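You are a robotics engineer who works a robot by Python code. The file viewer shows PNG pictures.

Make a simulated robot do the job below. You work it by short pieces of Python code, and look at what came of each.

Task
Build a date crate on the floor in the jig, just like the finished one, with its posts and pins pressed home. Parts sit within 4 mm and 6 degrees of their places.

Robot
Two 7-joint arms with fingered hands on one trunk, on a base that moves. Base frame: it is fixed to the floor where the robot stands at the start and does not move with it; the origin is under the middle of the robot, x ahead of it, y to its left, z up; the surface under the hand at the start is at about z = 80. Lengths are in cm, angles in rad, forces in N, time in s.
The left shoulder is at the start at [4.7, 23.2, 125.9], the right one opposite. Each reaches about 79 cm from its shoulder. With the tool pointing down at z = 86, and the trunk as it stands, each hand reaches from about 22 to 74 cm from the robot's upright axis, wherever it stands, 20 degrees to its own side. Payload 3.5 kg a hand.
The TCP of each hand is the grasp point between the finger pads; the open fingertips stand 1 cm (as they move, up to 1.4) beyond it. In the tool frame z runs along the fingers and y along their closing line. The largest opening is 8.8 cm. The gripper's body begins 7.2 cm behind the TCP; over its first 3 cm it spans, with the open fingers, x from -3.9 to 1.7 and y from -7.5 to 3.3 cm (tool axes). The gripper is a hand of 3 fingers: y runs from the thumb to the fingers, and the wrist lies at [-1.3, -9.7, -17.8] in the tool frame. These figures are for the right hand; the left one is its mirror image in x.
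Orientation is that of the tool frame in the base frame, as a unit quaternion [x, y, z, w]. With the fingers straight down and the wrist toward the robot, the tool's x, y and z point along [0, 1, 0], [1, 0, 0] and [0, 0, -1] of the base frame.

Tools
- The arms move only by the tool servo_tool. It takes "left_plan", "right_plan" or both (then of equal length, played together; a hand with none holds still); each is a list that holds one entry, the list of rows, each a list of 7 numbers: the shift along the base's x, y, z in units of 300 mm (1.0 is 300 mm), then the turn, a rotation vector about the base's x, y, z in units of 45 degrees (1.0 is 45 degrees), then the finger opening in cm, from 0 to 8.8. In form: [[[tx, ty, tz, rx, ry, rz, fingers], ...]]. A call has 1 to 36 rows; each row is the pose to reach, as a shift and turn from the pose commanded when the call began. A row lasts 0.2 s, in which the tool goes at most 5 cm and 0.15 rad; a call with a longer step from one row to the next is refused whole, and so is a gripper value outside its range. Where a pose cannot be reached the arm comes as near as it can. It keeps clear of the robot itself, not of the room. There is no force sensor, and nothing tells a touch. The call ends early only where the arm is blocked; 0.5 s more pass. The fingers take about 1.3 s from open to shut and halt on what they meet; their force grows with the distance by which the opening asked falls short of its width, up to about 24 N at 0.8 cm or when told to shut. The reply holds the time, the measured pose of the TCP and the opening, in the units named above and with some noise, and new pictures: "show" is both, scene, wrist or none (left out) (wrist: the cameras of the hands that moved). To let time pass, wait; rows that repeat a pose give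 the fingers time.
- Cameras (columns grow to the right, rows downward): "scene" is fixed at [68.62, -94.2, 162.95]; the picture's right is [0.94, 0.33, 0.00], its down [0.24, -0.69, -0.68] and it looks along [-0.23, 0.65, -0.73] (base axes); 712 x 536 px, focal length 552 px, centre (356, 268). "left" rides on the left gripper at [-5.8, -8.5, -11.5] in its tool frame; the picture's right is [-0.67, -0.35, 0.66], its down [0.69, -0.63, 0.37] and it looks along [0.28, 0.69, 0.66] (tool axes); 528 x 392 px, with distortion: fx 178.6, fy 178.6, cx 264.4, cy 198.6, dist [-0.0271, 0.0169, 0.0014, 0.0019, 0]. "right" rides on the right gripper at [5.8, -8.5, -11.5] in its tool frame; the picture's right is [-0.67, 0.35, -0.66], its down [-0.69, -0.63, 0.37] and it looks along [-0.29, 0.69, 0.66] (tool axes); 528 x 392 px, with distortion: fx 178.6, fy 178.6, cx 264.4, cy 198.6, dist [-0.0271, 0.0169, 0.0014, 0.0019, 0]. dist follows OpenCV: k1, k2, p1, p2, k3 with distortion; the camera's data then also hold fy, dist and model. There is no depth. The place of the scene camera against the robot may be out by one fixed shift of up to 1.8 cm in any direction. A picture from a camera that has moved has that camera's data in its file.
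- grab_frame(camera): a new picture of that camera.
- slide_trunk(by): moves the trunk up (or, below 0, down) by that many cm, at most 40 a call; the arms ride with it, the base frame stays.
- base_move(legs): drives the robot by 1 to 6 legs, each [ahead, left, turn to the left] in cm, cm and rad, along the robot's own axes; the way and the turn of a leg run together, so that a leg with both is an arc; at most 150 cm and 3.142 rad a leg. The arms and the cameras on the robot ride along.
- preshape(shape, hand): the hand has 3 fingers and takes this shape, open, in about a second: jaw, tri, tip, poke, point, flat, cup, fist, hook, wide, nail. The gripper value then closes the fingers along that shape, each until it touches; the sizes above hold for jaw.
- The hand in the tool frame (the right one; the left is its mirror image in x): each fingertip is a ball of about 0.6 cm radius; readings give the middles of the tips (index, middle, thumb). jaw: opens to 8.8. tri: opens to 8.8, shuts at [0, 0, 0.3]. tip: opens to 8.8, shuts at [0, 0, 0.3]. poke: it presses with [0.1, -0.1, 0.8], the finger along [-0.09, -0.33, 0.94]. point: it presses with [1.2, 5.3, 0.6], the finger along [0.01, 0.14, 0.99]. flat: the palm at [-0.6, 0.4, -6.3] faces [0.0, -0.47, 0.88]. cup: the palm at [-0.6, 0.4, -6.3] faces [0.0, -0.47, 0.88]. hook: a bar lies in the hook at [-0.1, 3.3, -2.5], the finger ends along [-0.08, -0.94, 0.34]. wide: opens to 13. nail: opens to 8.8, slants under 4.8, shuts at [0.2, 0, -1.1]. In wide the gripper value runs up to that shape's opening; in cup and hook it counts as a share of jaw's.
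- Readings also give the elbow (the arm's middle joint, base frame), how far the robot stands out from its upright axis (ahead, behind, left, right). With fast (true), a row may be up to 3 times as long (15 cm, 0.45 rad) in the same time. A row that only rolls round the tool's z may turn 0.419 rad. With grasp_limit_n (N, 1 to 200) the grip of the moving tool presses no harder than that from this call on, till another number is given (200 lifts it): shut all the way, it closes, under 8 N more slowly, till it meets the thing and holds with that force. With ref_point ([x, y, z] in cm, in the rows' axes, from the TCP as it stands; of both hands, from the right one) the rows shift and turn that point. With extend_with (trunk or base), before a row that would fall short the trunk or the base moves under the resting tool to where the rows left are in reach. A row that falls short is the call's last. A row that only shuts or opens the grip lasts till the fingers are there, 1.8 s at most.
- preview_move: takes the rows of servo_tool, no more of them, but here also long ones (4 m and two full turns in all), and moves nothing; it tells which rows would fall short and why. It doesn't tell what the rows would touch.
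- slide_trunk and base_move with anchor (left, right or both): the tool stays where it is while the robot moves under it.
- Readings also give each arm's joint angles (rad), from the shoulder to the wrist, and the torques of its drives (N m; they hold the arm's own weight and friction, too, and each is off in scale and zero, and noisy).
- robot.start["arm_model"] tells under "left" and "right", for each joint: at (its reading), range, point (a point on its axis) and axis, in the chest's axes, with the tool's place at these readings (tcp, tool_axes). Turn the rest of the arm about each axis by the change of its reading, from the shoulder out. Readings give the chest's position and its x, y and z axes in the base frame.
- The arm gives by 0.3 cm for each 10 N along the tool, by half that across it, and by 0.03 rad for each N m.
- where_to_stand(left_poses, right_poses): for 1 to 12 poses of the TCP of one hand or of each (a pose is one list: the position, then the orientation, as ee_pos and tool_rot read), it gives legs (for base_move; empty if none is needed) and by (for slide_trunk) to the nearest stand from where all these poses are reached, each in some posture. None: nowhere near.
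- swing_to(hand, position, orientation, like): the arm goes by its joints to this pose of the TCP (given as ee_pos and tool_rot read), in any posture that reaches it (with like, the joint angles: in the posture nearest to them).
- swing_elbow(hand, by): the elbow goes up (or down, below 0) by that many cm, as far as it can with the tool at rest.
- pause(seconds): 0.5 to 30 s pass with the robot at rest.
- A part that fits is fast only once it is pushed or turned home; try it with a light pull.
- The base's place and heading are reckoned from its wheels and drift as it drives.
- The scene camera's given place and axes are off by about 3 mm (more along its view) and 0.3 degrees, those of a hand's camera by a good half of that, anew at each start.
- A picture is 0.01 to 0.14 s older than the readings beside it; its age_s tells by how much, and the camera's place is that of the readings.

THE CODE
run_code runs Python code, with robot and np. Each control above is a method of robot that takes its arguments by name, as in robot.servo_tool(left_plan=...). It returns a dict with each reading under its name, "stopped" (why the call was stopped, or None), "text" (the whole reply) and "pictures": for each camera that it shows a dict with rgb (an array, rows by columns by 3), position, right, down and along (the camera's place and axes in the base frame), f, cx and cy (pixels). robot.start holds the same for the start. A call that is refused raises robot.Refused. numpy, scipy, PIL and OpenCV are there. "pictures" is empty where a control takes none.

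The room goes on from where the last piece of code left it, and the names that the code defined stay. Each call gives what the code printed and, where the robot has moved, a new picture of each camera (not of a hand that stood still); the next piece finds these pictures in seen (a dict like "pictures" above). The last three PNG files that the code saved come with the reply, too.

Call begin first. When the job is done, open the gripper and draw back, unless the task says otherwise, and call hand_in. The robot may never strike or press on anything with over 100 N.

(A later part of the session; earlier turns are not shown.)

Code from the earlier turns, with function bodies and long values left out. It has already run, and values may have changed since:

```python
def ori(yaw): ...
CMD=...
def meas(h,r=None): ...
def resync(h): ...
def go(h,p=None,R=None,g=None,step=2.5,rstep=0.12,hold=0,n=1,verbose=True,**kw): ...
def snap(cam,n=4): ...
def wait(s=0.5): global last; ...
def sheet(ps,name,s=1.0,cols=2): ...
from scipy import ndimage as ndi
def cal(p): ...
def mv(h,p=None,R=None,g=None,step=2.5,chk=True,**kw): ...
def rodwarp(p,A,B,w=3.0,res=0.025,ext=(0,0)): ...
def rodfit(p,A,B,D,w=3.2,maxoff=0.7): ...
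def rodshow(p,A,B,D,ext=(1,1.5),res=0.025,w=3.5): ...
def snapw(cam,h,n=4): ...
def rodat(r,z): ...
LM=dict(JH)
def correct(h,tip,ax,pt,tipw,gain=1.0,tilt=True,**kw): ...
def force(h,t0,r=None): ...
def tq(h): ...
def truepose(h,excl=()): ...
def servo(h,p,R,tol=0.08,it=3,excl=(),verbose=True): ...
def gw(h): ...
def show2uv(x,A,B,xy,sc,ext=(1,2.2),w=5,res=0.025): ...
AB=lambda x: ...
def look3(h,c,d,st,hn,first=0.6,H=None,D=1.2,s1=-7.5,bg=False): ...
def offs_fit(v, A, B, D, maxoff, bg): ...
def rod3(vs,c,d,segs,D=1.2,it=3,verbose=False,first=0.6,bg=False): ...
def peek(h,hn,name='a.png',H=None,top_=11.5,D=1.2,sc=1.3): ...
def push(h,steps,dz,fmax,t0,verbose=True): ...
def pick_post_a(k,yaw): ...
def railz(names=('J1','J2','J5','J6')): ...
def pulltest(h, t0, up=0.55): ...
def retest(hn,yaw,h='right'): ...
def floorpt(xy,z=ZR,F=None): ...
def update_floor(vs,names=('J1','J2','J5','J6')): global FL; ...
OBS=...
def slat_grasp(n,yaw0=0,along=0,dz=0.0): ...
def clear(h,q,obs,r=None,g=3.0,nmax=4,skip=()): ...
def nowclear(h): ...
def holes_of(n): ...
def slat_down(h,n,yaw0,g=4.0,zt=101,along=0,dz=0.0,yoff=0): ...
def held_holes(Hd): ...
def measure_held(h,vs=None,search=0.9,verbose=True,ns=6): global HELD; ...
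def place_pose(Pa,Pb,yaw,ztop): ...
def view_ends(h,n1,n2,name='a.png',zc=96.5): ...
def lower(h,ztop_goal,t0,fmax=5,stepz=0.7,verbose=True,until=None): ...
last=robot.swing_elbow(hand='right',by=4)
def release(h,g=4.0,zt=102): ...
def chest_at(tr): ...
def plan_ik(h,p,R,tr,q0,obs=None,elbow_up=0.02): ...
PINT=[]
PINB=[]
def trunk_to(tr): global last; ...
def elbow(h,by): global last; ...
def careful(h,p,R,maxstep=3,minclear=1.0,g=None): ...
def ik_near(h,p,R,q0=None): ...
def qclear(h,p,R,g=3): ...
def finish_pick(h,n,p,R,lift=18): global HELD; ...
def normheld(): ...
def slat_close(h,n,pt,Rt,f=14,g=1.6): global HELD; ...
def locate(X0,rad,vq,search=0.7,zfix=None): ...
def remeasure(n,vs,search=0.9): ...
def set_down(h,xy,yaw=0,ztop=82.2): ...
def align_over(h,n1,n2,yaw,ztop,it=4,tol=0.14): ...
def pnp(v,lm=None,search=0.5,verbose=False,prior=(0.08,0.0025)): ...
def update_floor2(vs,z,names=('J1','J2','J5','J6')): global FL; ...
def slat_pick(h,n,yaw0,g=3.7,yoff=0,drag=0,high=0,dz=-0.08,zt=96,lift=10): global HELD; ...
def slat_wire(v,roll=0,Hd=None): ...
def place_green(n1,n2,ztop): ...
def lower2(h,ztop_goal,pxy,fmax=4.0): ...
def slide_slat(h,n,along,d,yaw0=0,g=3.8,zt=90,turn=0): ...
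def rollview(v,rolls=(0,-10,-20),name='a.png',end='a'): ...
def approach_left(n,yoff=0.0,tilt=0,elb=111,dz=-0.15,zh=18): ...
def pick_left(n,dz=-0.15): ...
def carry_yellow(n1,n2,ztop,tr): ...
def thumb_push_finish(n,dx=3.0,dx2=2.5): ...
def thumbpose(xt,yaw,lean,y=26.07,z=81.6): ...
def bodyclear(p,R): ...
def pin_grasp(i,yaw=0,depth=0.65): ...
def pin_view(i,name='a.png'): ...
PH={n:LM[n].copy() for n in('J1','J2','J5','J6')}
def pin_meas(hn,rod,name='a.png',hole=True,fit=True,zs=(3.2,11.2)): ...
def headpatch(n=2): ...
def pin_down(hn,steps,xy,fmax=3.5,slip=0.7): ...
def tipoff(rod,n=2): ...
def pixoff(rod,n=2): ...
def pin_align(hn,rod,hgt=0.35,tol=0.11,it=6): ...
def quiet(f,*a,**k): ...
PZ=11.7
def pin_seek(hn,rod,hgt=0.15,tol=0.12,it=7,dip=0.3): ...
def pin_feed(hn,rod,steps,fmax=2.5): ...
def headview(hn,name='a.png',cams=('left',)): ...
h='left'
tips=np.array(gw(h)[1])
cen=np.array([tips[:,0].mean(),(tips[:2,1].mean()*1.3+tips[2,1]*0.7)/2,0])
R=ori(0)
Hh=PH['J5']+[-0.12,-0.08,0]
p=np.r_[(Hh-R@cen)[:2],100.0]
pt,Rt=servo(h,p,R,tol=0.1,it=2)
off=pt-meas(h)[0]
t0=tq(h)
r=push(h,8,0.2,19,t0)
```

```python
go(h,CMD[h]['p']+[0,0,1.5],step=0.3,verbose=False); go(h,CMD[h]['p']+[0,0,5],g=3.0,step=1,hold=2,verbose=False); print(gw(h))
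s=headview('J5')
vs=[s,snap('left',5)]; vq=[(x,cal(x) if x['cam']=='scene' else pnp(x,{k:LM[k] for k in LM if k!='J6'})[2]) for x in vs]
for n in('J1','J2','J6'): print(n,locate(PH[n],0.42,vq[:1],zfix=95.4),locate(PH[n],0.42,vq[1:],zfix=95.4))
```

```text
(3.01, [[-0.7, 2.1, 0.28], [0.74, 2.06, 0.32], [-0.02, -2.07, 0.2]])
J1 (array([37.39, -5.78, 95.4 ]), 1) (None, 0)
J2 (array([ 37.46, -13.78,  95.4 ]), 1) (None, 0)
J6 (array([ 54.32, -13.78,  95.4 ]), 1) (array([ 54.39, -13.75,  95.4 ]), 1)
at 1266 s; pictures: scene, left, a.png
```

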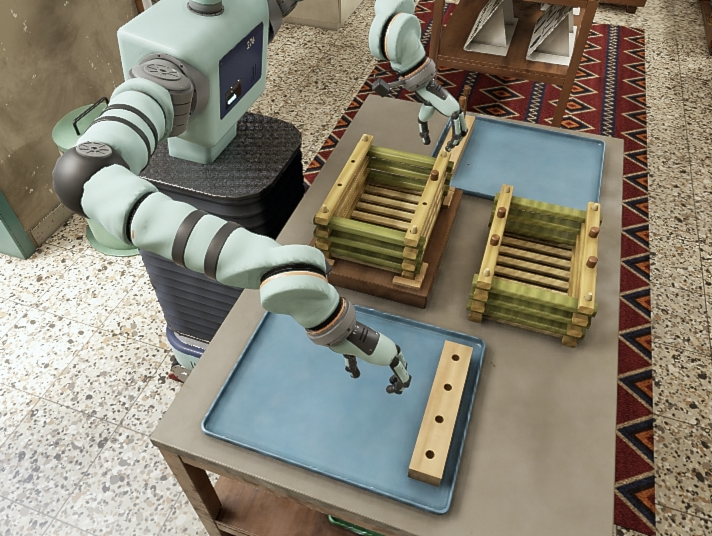

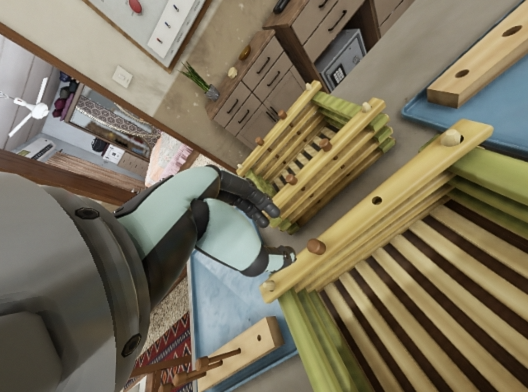

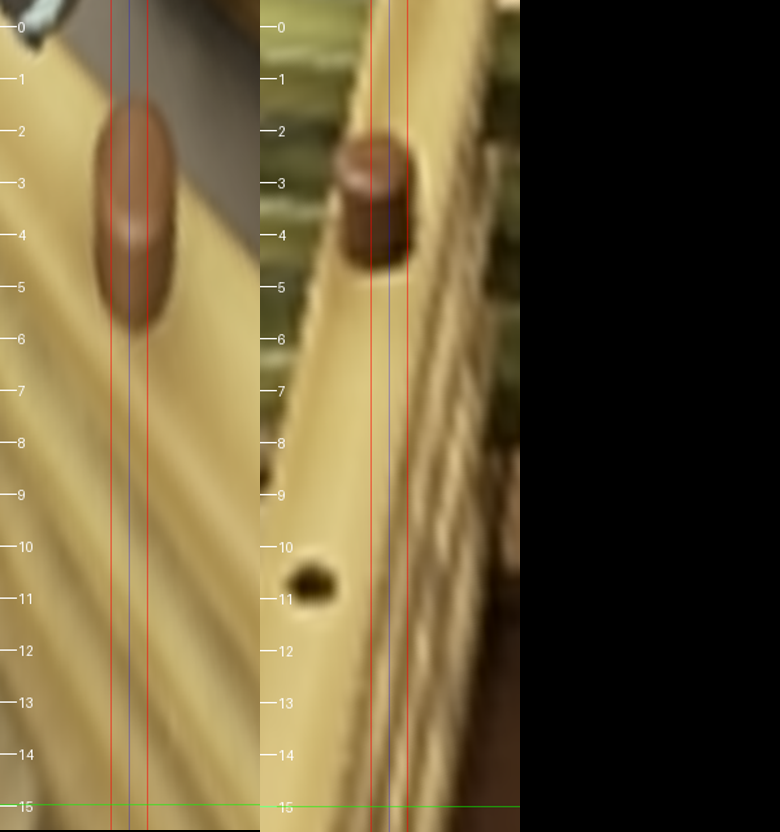

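```python
LM['J6']=np.array([54.35,-13.77,95.4]); PH['J6']=LM['J6'].copy(); OBS.pop('pin0',None)
def pin_approach(i,depth=0.6):
    h='left'; p,R,d=pin_grasp(i,depth=depth); resync(h)
    mv(h,[*CMD[h]['p'][:2],max(103,CMD[h]['p'][2])],g=3.0,verbose=False); mv(h,[p[0],p[1],102],R,step=3,verbose=False)
    mv(h,p-3*d,R,step=1.5,verbose=False); servo(h,p-3*d,R,tol=0.08,it=2)
    go(h,CMD[h]['p']+3*d,step=0.6,hold=1,verbose=False); pt,Rt=servo(h,p,R,tol=0.08,it=3)
    v,s=pin_view(i); f=rodfit(v,PINT[i]+3.5*d,PINB[i]-1.2*d,0.7,maxoff=0.5); U=rodwarp(v,PINT[i],PINB[i])[2]
    offh=f['a']+(f['a']-f['b'])*0.6; print('fit',f['a'],f['b'],f['d'],'head in tool',v['R'].T@(PINT[i]+depth*d+offh*U-v['tcp']),gw(h)); return d
d=pin_approach(1)
```

```text
servo err [-0.07  0.21  0.05] [ 0.3  -0.36  0.24]
servo err [-0.08  0.   -0.  ] [ 0.07 -0.27 -0.41]
fit -0.06316559782467865 -0.03508548571673632 0.6976809503961121 head in tool [0.07 0.12 0.28] (3.03, [[-0.7, 2.1, 0.28], [0.74, 2.06, 0.32], [-0.02, -2.07, 0.2]])
at 1275 s; pictures: scene, left, a.png
```

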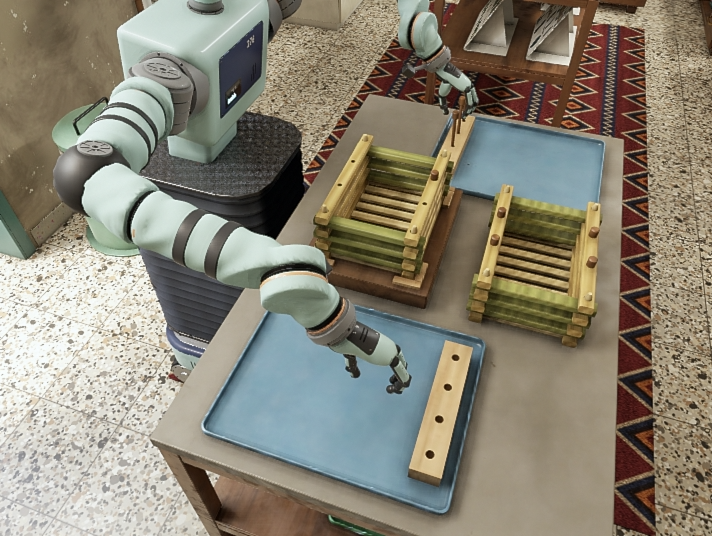

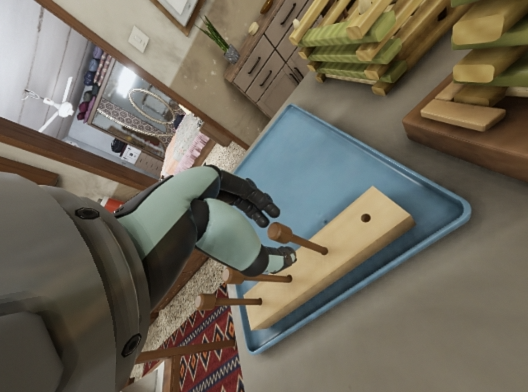

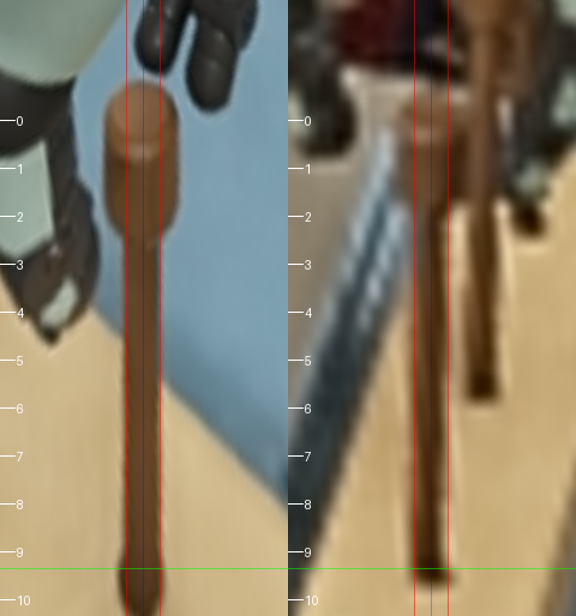

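```python
def pin_take(i,d,hn,tr=None):
    global PZ
    h='left'; go(h,g=1.9,n=3,grasp_limit_n=6,verbose=False); go(h,g=0.7,verbose=False); wait(0.5); print(gw(h)); w=gw(h)
    assert 0.9<w[0]<1.45 and abs(w[1][0][1]-w[1][1][1])<0.3
    go(h,CMD[h]['p']-4*d,step=0.5,verbose=False); print(gw(h)); OBS.pop('pin%d'%i,None)
    go(h,CMD[h]['p']+[0,0,4],step=1.0,verbose=False); mv(h,[*CMD[h]['p'][:2],111.5],ori(0),step=1.5,verbose=False); print(gw(h))
    if tr is not None: mv(h,[50,8,111.5],step=1.8,verbose=False); trunk_to(tr)
    mv(h,np.r_[PH[hn][:2],111.5],ori(0),step=1.8,verbose=False); mv(h,np.r_[PH[hn][:2],109.7],ori(0),step=0.8,hold=2,verbose=False)
    PZ=12.2; return pin_meas(hn,[0,0.1,0,0.0])
rod,tip,ax,pt,Rt=pin_take(1,d,'J6')
```

```text
(1.11, [[-0.88, 1.07, 0.27], [0.67, 0.98, 0.28], [0.0, -1.12, 0.21]])
(1.11, [[-0.88, 1.07, 0.27], [0.67, 0.98, 0.28], [0.0, -1.12, 0.21]])
(0.91, [[-0.88, 1.07, 0.27], [0.72, 0.97, 0.22], [-0.05, -1.06, 0.29]])
fit [array([ 0.05, -0.02,  0.67,  0.44]), array([-0.01,  0.02,  0.7 ,  0.64])]
pnp dp [ 0.08 -0.01  0.02] rod [-0.18  0.13 -0.03  0.  ] tip-hole [ 0.17 -0.06  2.21] tilt deg [-0.43  0.88] 0.9
U [ 0.56 -0.83  0.  ] [0.99 0.17 0.  ] 50 px/cm; axes at x=100,300,500,700
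at 1289 s; pictures: scene, left, a.png
```

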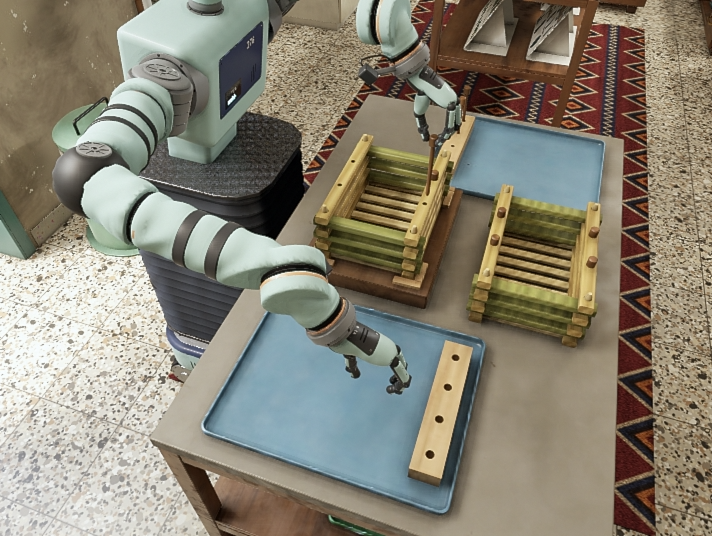

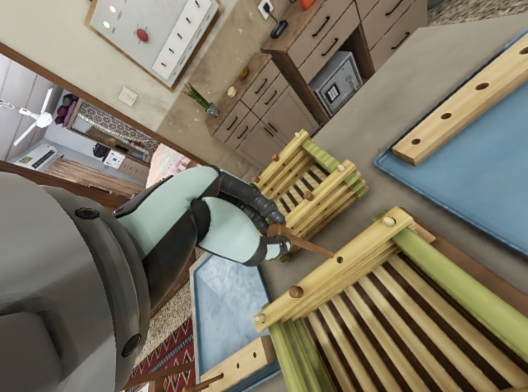

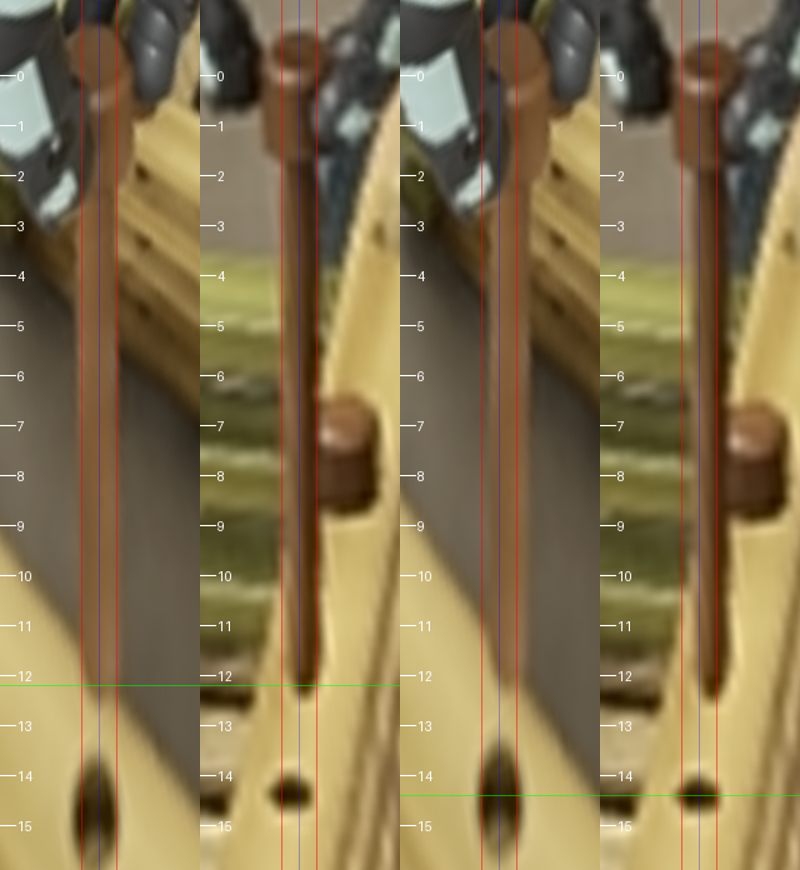

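```python
def scene_tip(s,rod,z1,z2):
    I,X,U,V,pc=rodwarp(s,s['htcp']+s['hR']@rodat(rod,z1),s['htcp']+s['hR']@rodat(rod,z2),1.7,0.025); G=I[...,1].mean(0); xs=(np.arange(len(G))-(len(G)-1)/2)*0.025
    i=np.argmin(G); th=125; l=i; r=i
    while l>0 and G[l]<th: l-=1
    while r<len(G)-1 and G[r]<th: r+=1
    return (xs[l]+xs[r])/2,xs[r]-xs[l],U
def pin_meas(hn,rod,name='a.png',zs=(3.2,11.2),refine=True):
    h='left'; H=PH[hn]; v=snapw(h,h,5); s=snapw('scene',h,10); pt,Rt,q=pnp(v); s['htcp'],s['hR']=pt,Rt
    rod=np.array(rod,float)
    for k in range(2):
        Am=[];bm=[]
        for x in(v,s):
            f=rodfit(x,x['htcp']+x['hR']@rodat(rod,zs[0]),x['htcp']+x['hR']@rodat(rod,zs[1]),0.7,maxoff=0.6 if k==0 else 0.15)
            n=x['hR'].T@f['n']; o=x['hR'].T@(f['o']-x['htcp'])
            for z in zs:
                s_=z/9; Am.append([n[0]*(1-s_),n[1]*(1-s_),n[0]*s_,n[1]*s_]); bm.append(n@o-n[2]*z)
        Am+=[[0.3,0,0,0],[0,0.3,0,0]]; bm+=[0.0,0.3*0.1]
        rod=np.linalg.lstsq(np.array(Am),np.array(bm),rcond=None)[0]
    Hm=v['tcp']+v['R']@Rt.T@(H-pt); up=v['R']@Rt.T@np.array([0,0,1.]); T=max(pt[2]-H[2],4)
    Uh=rodwarp(v,Hm+up*T,Hm)[2]; msg=''
    if refine:
        dl,wd,Us=scene_tip(s,rod,zs[1]-0.4,zs[1]+0.3); msg='ref %.2f w %.2f'%(dl,wd)
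        if 0.45<wd<0.9 and abs(dl)<0.25:
            D=np.linalg.solve(np.array([Us[:2],Uh[:2]]),[dl,0]); Dt=(Rt.T@np.r_[D,0])[:2]; rod=rod+np.r_[Dt,Dt]
    tip=pt+Rt@rodat(rod,PZ); ax=Rt@(rodat(rod,9)-rodat(rod,0))/9
    print('pnp dp',pt-v['tcp'],'rod',rod,'tip-hole',tip-H,'tilt deg',np.degrees(ax[:2]),gw(h)[0],msg)
    ims=[rodshow(x,x['htcp']+x['hR']@rodat(rod,0),x['htcp']+x['hR']@rodat(rod,PZ),0.7,ext=(1.5,T-PZ+1.5),w=4) for x in(v,s)]
    ims+=[rodshow(v,Hm+up*T,Hm,0.7,ext=(1.5,1.5),w=4),rodshow(s,H+[0,0,T],H,0.7,ext=(1.5,1.5),w=4)]
    sheet(ims,name,1.25,cols=4)
    return rod,tip,ax,pt,Rt
BIAS=np.zeros(3); PZ=12.4
s=snap('scene',10); X=locate(PH['J6'],0.42,[(s,cal(s))],zfix=95.4)[0]; print(X); PH['J6']=LM['J6']=np.array([(X[0]+54.35)/2,-13.77,95.4])
rod,tip,ax,pt,Rt=pin_meas('J6',rod)
go(h,CMD[h]['p']+(PH['J6']+[0,0,0.45]-tip),step=0.3,verbose=False)
rod,tip,ax,pt,Rt=pin_meas('J6',rod)
```

```text
[ 54.32 -13.78  95.4 ]
pnp dp [ 0.07 -0.01  0.02] rod [-0.07  0.24  0.05  0.1 ] tip-hole [0.27 0.01 2.01] tilt deg [-0.5   0.66] 0.9 ref 0.11 w 0.70
pnp dp [-0.05 -0.   -0.04] rod [0.06 0.15 0.05 0.  ] tip-hole [-0.1  -0.07  0.33] tilt deg [-0.5  -0.19] 0.93 ref 0.10 w 0.73
at 1290 s; pictures: scene, left, a.png
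```

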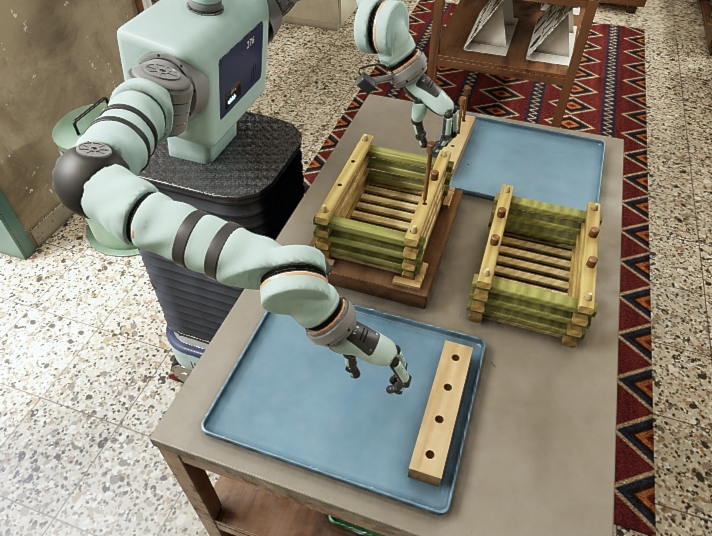

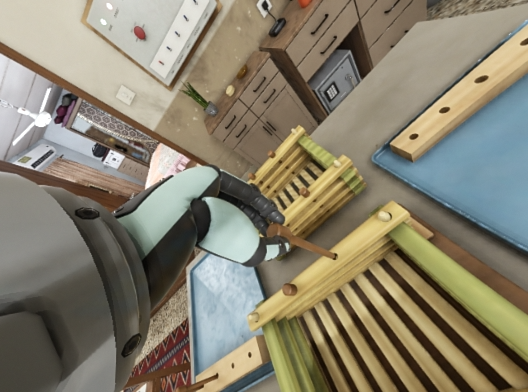

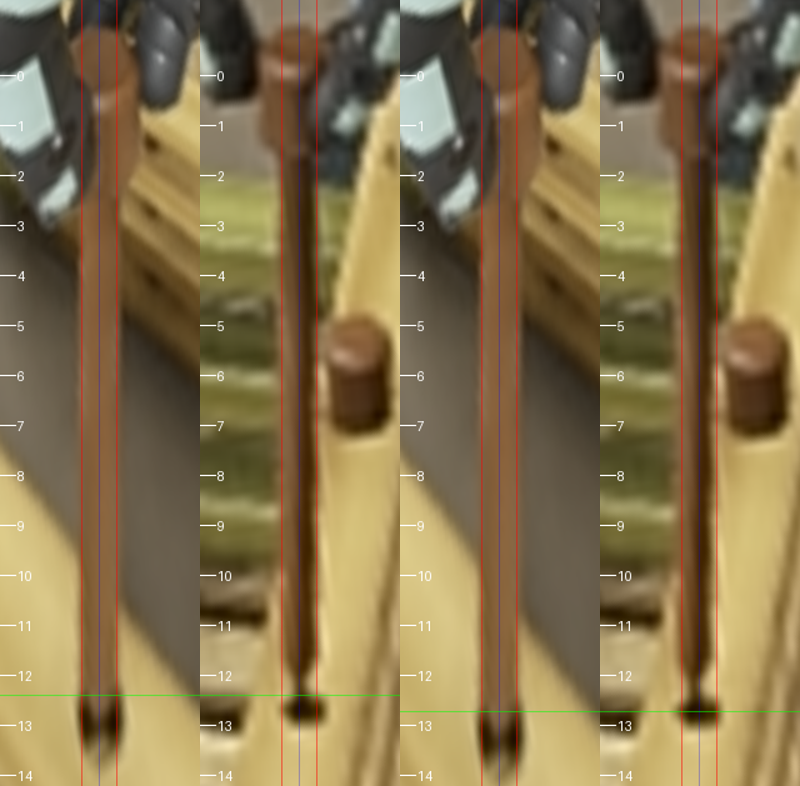

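```python
ok,rod,tip,ax,pt=quiet(pin_seek,'J6',rod,hgt=0.2,tol=0.14,dip=0.3); print(ok)
```

```text
pnp dp [-0.05 -0.   -0.04] rod [0.06 0.16 0.06 0.  ] tip-hole [-0.11 -0.06  0.33] tilt deg [-0.6  -0.19] 0.93 ref 0.10 w 0.73
pnp dp [0.06 0.03 0.01] rod [-0.04  0.15  0.09 -0.03] tip-hole [-0.15 -0.03 -0.22] tilt deg [-0.77  0.68] 0.93 ref 0.09 w 0.70
pnp-after dip F [-0.17 -0.13 -0.02]
True
at 1291 s; pictures: scene, left, a.png
```

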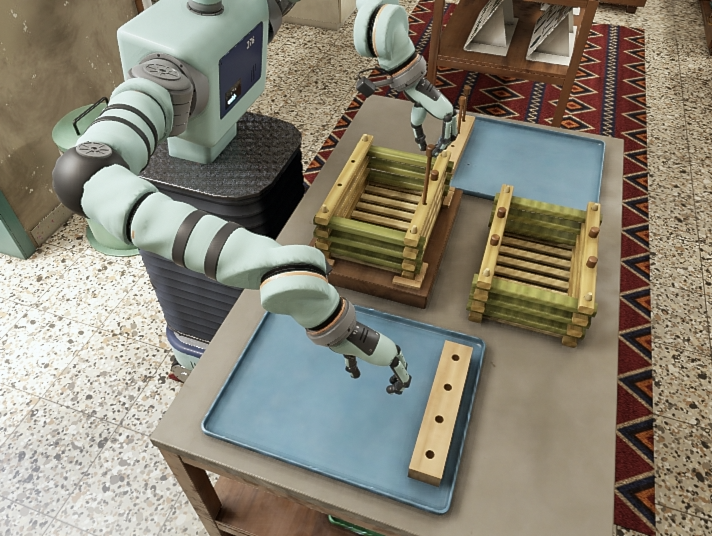

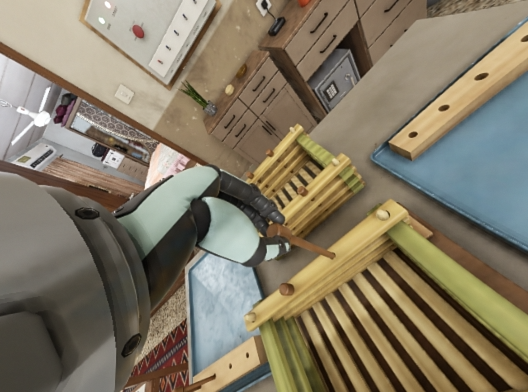

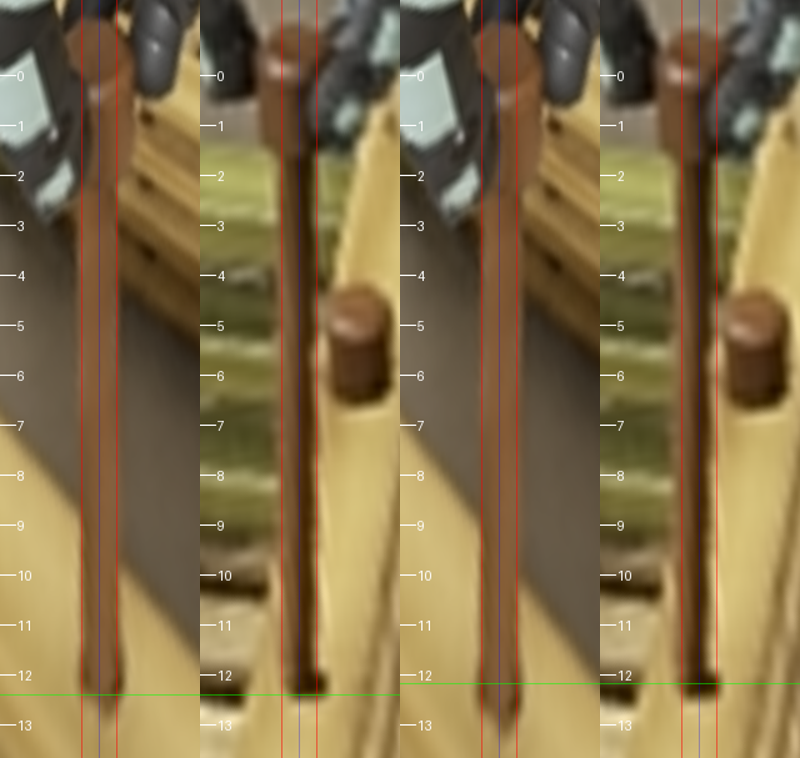

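```python
def headleft():
    v=snap('left',1); I=v['f32'][212:245,255:292]; w=((I[...,0]-I[...,2]>25)&(I[...,0]>1.3*I[...,1])); w=ndi.binary_opening(w,iterations=2); yy,xx=np.mgrid[212:245,255:292]
    return np.percentile(xx[w],3) if w.any() else 0
def pin_feed(hn,rod,zs,fmax=2.8):
    h='left'; pt,Rt,_=truepose(h); xy=meas(h)[0][:2]-((pt+Rt@rodat(rod,0.3))-PH[hn])[:2]; t0=tq(h); h0=headleft(); log=[]; ok=True
    for z in zs:
        pm,Rm=meas(h); cor=np.clip((xy-pm[:2])*0.5,-0.2,0.2); dz=(pm+Rm@rodat(rod,PZ))[2]-z
        if dz<0.1: continue
        go(h,CMD[h]['p']+[cor[0],cor[1],-dz],step=0.35,verbose=False); F=force(h,t0); pm,Rm=meas(h); hl=headleft()-h0
        log.append('%.2f:F%.1f:%+.0f'%((pm+Rm@rodat(rod,PZ))[2],F[2],hl))
        if F[2]>fmax or hl<-2.5 or last['stopped']: ok=False; break
    print(' '.join(log),gw(h)); return ok
ZS=[94.8,94.3,93.4,92.4,92.05,91.7,91.2,90.2,89.2,88.85,88.5,88.0,87.0,86.0,85.7,85.4]
ok=pin_feed('J6',rod,ZS); print(ok)
```

```text
94.91:F-0.8:+0 94.20:F-0.4:+0 93.40:F0.7:+0 92.39:F-0.9:+0 92.15:F0.8:+1 91.66:F-0.0:+1 91.17:F0.4:+1 90.19:F0.8:+1 89.18:F-1.1:+1 88.97:F0.3:+1 88.54:F0.2:+1 87.98:F0.1:+1 86.77:F-0.0:+0 86.22:F-0.4:+0 85.69:F-0.7:+0 85.32:F2.0:+0 (1.18, [[-0.75, 1.13, 0.22], [0.86, 0.95, 0.17], [-0.04, -1.07, 0.1]])
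True
at 1304 s; pictures: scene, left
```

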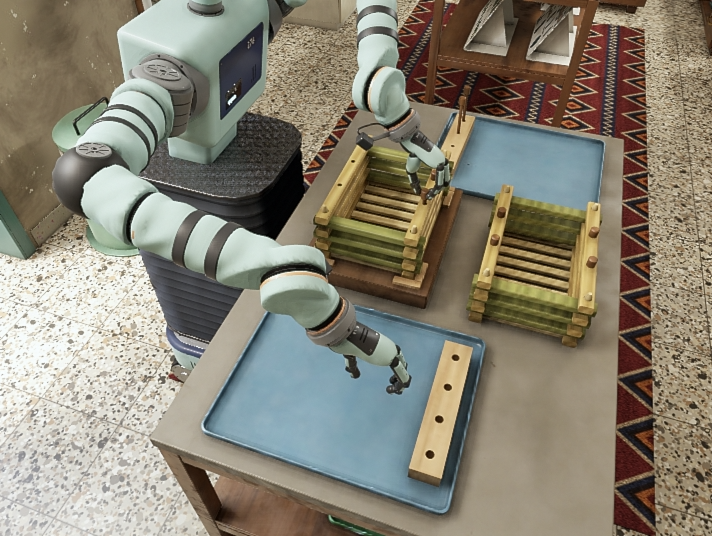

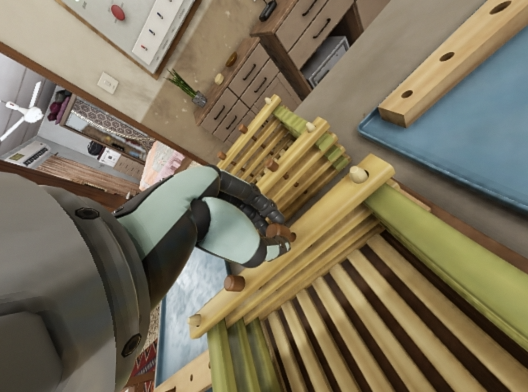

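```python
def pin_press(hn,fmax=18):
    h='left'; go(h,g=3.0,n=4,verbose=False); go(h,CMD[h]['p']+[0,0,2.6],step=0.8,verbose=False); LM.pop(hn,None)
    go(h,g=0,grasp_limit_n=200,verbose=False); R=ori(0); p=np.r_[PH[hn][:2]+[0.07,-0.03],99.9]
    go(h,p,R,step=0.6,verbose=False); pt,Rt=servo(h,p,R,tol=0.08,it=2); off=pt-meas(h)[0]; xy=p[:2]-off[:2]
    go(h,CMD[h]['p']+[0,0,-0.4],step=0.3,verbose=False); t0=tq(h); log=[]
    for k in range(18):
        pm=meas(h)[0]; cor=np.clip((xy-pm[:2])*0.3,-0.04,0.04)
        go(h,CMD[h]['p']+[cor[0],cor[1],-0.22],step=0.25,verbose=False); F=force(h,t0); log.append('%.2f:%.1f'%(meas(h)[0][2]+off[2],F[2]))
        if F[2]>fmax or last['stopped'] or meas(h)[0][2]+off[2]<97.2: break
    print(' '.join(log),'F',F,meas(h)[0]+off,gw(h))
    go(h,CMD[h]['p']+[0,0,1.5],step=0.3,verbose=False); go(h,CMD[h]['p']+[0,0,5],g=3.0,step=1,hold=2,verbose=False)
    return headview(hn)
s=pin_press('J6')
```

```text
servo err [ 0.16  0.04 -0.09] [-0.06  0.01  0.22]
99.23:2.1 99.08:1.1 98.98:3.3 98.66:4.8 98.40:4.5 98.29:6.1 98.24:7.0 97.99:9.9 97.96:11.0 97.65:10.1 97.48:11.3 97.44:15.7 97.40:18.0 97.38:22.3 F [ 3.08  0.3  22.35] [ 54.42 -13.8   97.38] (0.0, [[-0.55, -0.63, -0.02], [0.75, -0.81, -0.27], [0.13, 1.39, -0.61]])
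at 1325 s; pictures: scene, left, a.png
```

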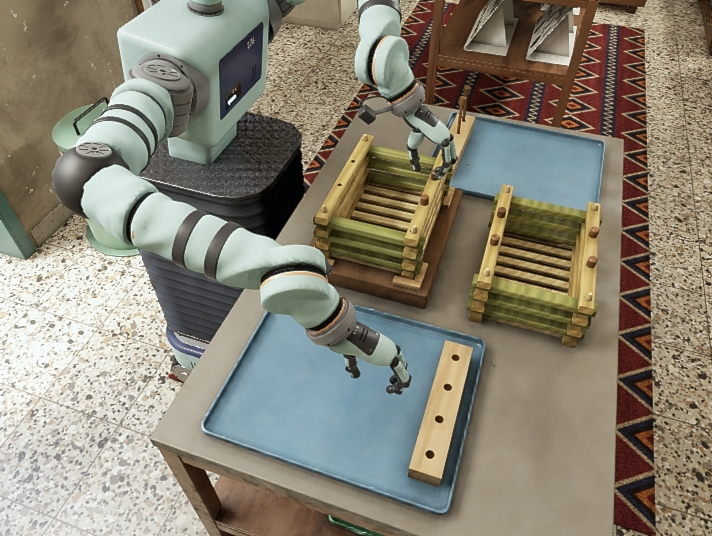

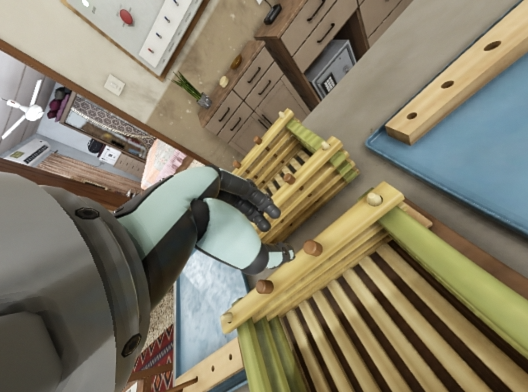

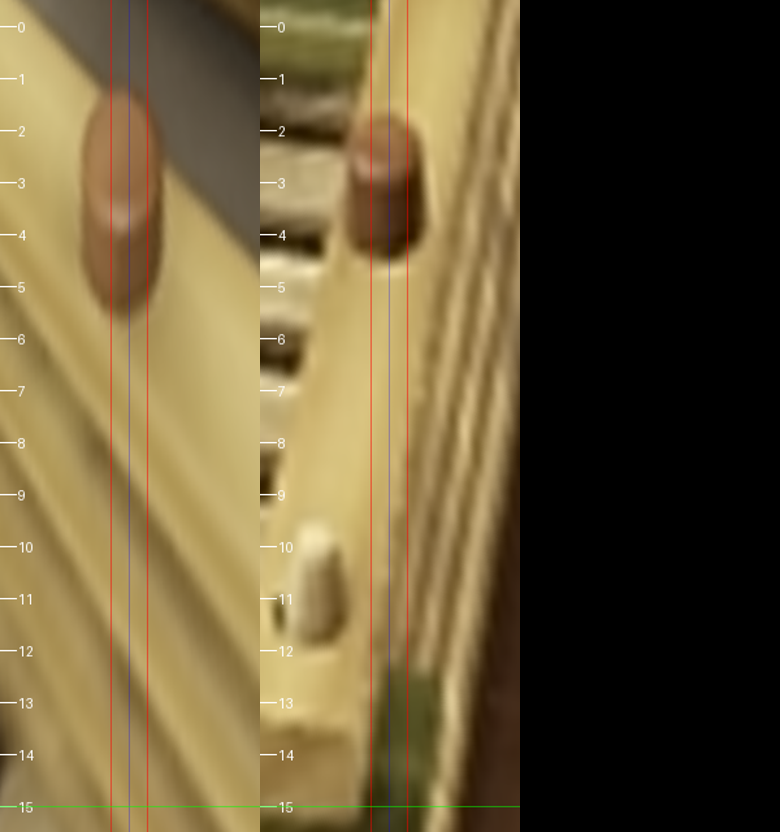

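```python
s=snap('scene',10)
for n in('J1','J2'):
    X=locate(PH[n],0.42,[(s,cal(s))],zfix=95.4)[0]; print(n,X,PH[n])
d=pin_approach(2,depth=0.65)
```

```text
J1 [37.38 -5.78 95.4 ] [37.42 -5.76 95.4 ]
J2 [ 37.44 -13.77  95.4 ] [ 37.48 -13.76  95.4 ]
servo err [-0.04 -0.05  0.2 ] [-0.12 -0.01 -0.08]
servo err [ 0.03 -0.02 -0.01] [ 0.45  0.07 -0.15]
fit -0.30874459560903167 -0.23276535317982333 0.7063913130976964 head in tool [ 0.32 -0.15  0.27] (2.8, [[-0.64, 2.13, 0.37], [0.77, 2.07, 0.29], [0.03, -2.06, 0.29]])
at 1335 s; pictures: scene, left, a.png
```

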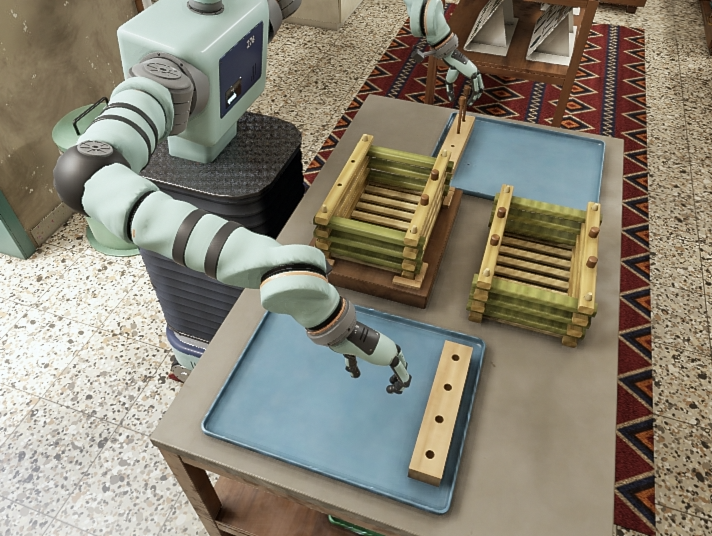

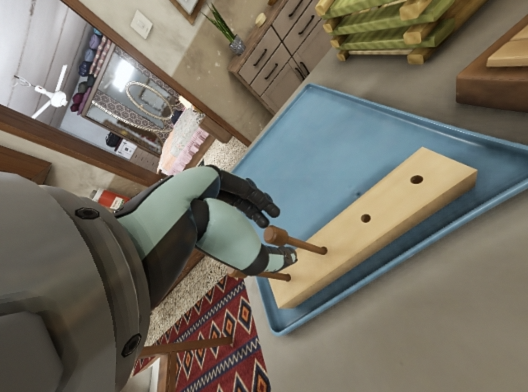

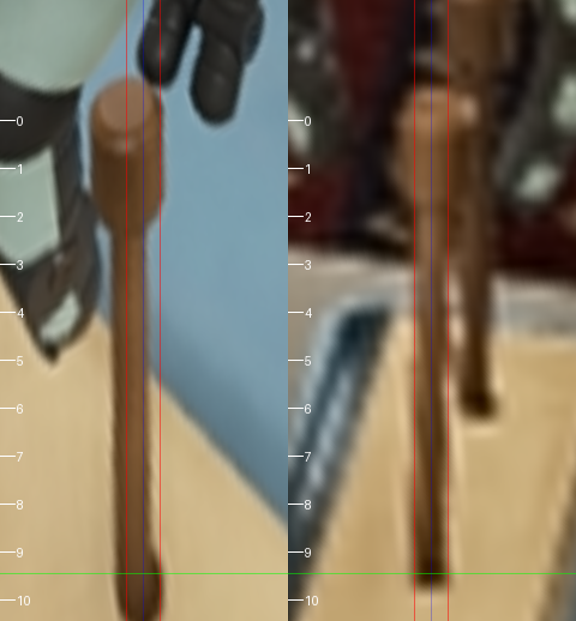

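```python
def pin_recentre(i,depth=0.65,it=3):
    h='left'
    for k in range(it):
        d=PINB[i]-PINT[i]; d/=np.linalg.norm(d); v=snap(h,5)
        f=rodfit(v,PINT[i]+3.5*d,PINB[i]-1.2*d,0.7,maxoff=0.6); U=rodwarp(v,PINT[i],PINB[i])[2]; offh=f['a']+(f['a']-f['b'])*0.6; offb=f['b']-(f['a']-f['b'])*0.25
        A=np.array([U[:2],[0.99,0.12]]); PINT[i][:2]+=np.linalg.solve(A,[offh,0]); PINB[i][:2]+=np.linalg.solve(A,[offb,0])
        ht=v['R'].T@(PINT[i]+depth*d-v['tcp']); print('offs',round(offh,2),round(offb,2),'head in tool',ht)
        if abs(ht[0])<0.12 and abs(ht[1]-0.08)<0.2 or k==it-1: break
        go(h,CMD[h]['p']+0.9*v['R']@(ht-[0,0.08,0.28]),step=0.3,hold=1,verbose=False)
    pin_view(i); d=PINB[i]-PINT[i]; return d/np.linalg.norm(d)
d=pin_recentre(2)
```

```text
offs -0.35 -0.21 head in tool [ 0.41 -0.    0.27]
offs 0.09 0.09 head in tool [-0.13  0.22  0.23]
offs 0.01 0.01 head in tool [0.11 0.05 0.22]
at 1336 s; pictures: scene, a.png
```

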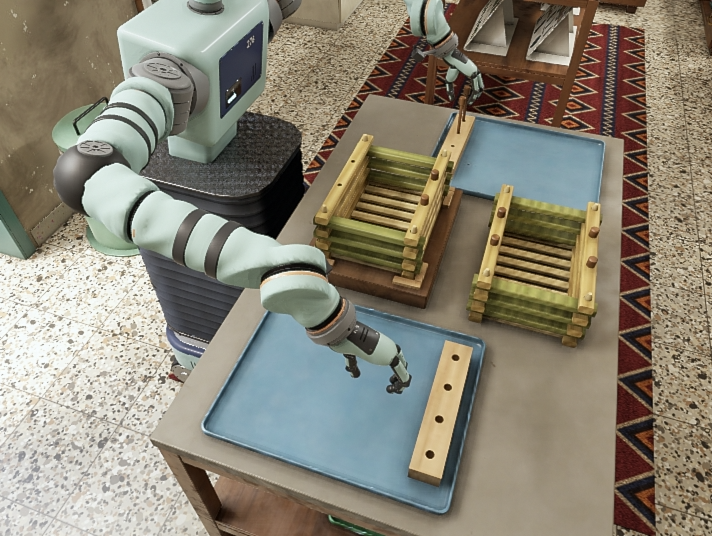

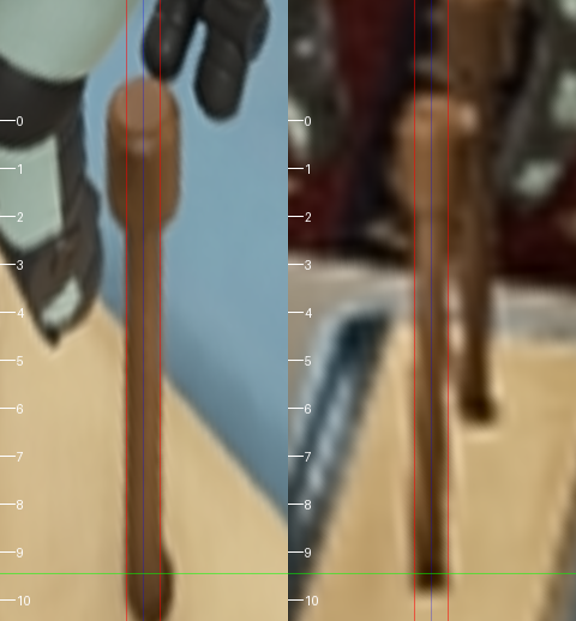

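```python
PH['J1']=LM['J1']=np.array([37.39,-5.78,95.4]); PH['J2']=LM['J2']=np.array([37.45,-13.77,95.4])
OBS['hJ5']=([53.4,-6.7,95],[55.1,-5,96.9]); OBS['hJ6']=([53.6,-14.6,95],[55.2,-12.9,96.9])
rod,tip,ax,pt,Rt=pin_take(2,d,'J1',tr=-28); print(last['left_joint angles'],last['left_elbow'])
```

```text
(1.18, [[-0.64, 1.14, 0.32], [0.7, 1.1, 0.3], [0.03, -1.12, 0.18]])
(0.92, [[-0.69, 1.04, 0.38], [0.7, 1.1, 0.3], [0.03, -1.12, 0.18]])
(0.92, [[-0.69, 1.04, 0.38], [0.7, 1.1, 0.3], [0.03, -1.12, 0.18]])
trunk [-28.0, 17.4] [-0.16, -0.17, 120.91]
pnp dp [ 0.04 -0.12 -0.03] rod [-0.03  0.04 -0.35  0.07] tip-hole [-0.11 -0.34  2.24] tilt deg [ 0.17 -2.03] 1.12 ref -0.16 w 1.35
[2.512, 0.468, -1.913, 2.058, 1.841, -1.171, 2.412] [25.35, 18.12, 145.18]
at 1354 s; pictures: scene, left, a.png
```

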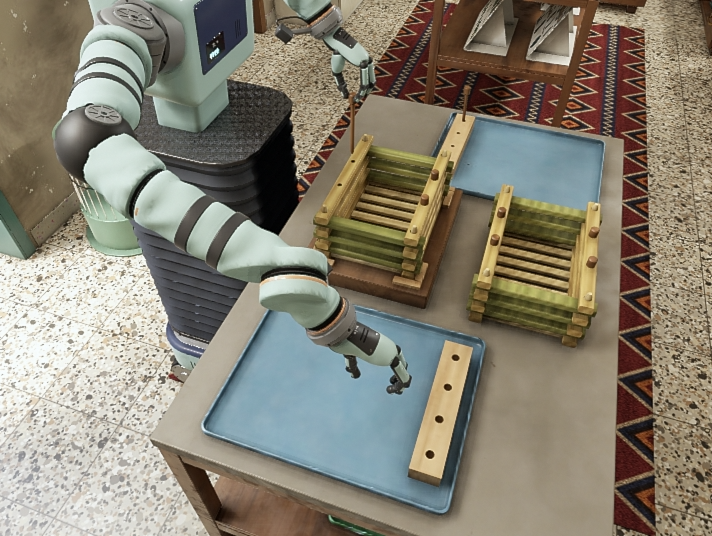

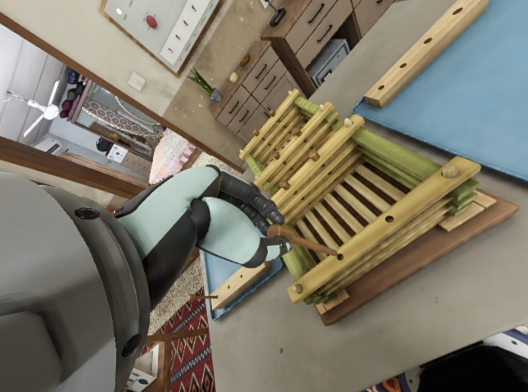

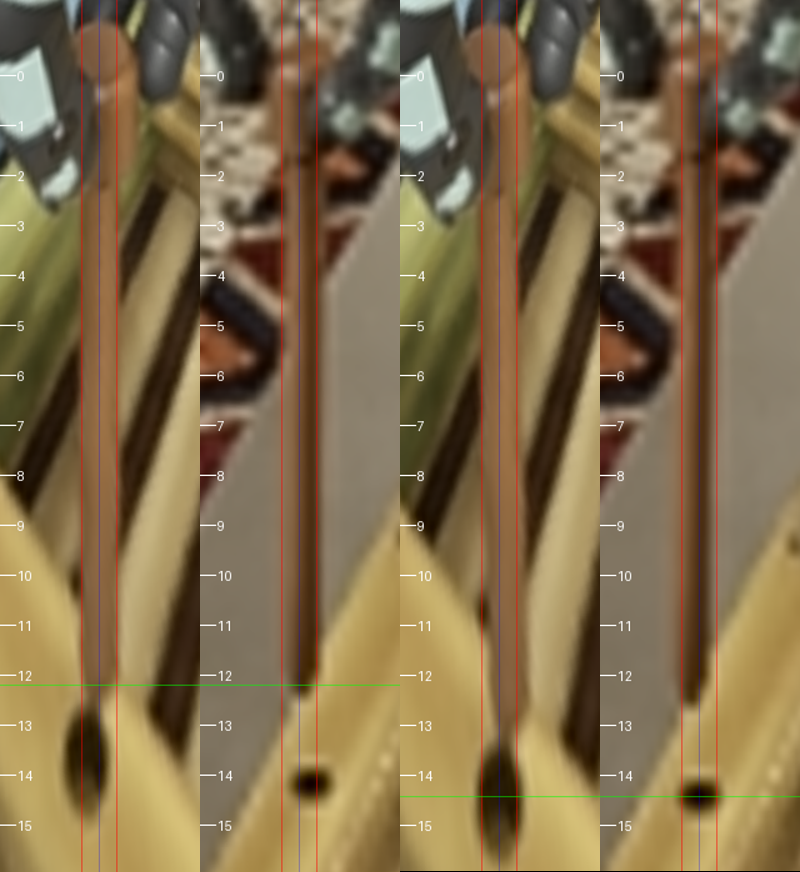

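```python
PZ=12.35; tip=pt+Rt@rodat(rod,PZ)+[0.05,0.03,0]
correct(h,tip,ax,pt,PH['J1']+[0,0,0.5],verbose=False)
rod,tip,ax,pt,Rt=pin_meas('J1',rod,zs=(3.2,PZ-0.9))
```

```text
pnp dp [-0.02 -0.08 -0.09] rod [ 0.18  0.15 -0.18  0.12] tip-hole [0.17 0.01 0.34] tilt deg [-0.28 -0.21] 1.1 ref 0.05 w 0.88
at 1355 s; pictures: scene, left, a.png
```

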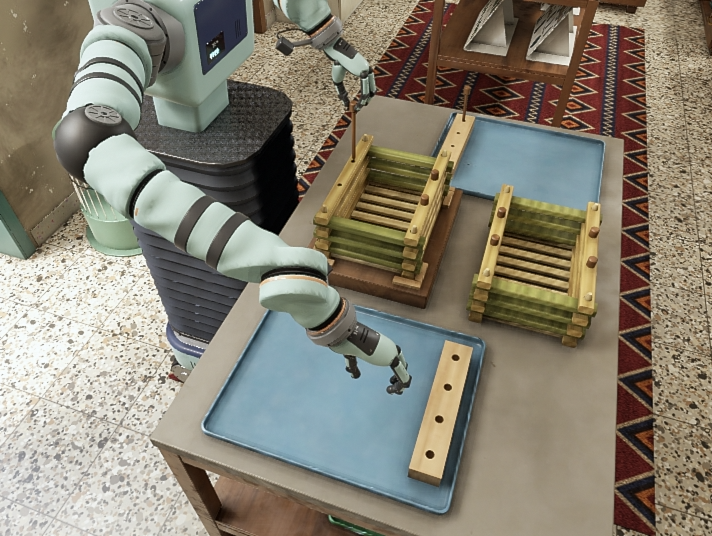

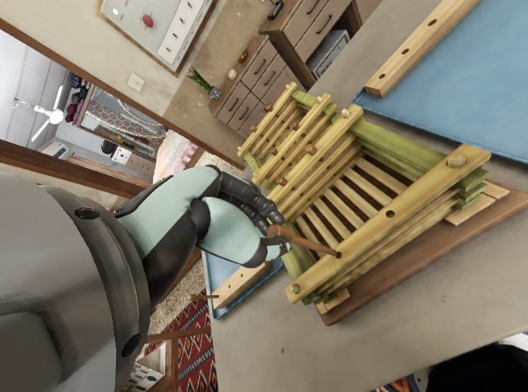

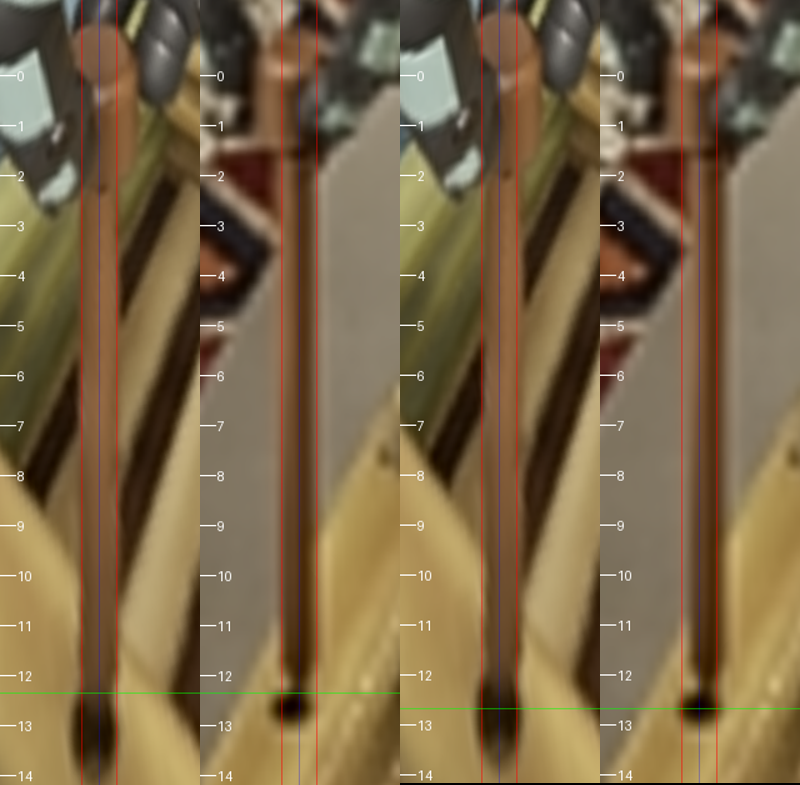

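```python
pin_meas.__defaults__=('a.png',(3.2,11.2),False); BIAS=np.array([0.06,0.04,0])
ok,rod,tip,ax,pt=quiet(pin_seek,'J1',rod,hgt=0.2,tol=0.12,dip=0.3); print(ok)
```

```text
pnp dp [-0.02 -0.08 -0.09] rod [ 0.14  0.1  -0.21  0.08] tip-hole [ 0.13 -0.02  0.34] tilt deg [-0.23 -0.18] 1.1 
pnp dp [ 0.08 -0.04 -0.1 ] rod [-0.51  0.31 -0.46  0.16] tip-hole [ 0.04 -0.17  0.11] tilt deg [-0.88  2.35] 1.09 
pnp dp [ 0.15  0.02 -0.1 ] rod [-0.65  0.31 -0.62  0.09] tip-hole [-0.07 -0.1   0.24] tilt deg [-1.42  2.26] 1.09 
pnp dp [-0.06 -0.18 -0.23] rod [-1.37  0.71 -0.56  0.33] tip-hole [-0.06  0.06 -0.29] tilt deg [-2.38  7.17] 1.1 
pnp-after dip F [-0.63  0.91  3.86]
True
at 1358 s; pictures: scene, left, a.png
```

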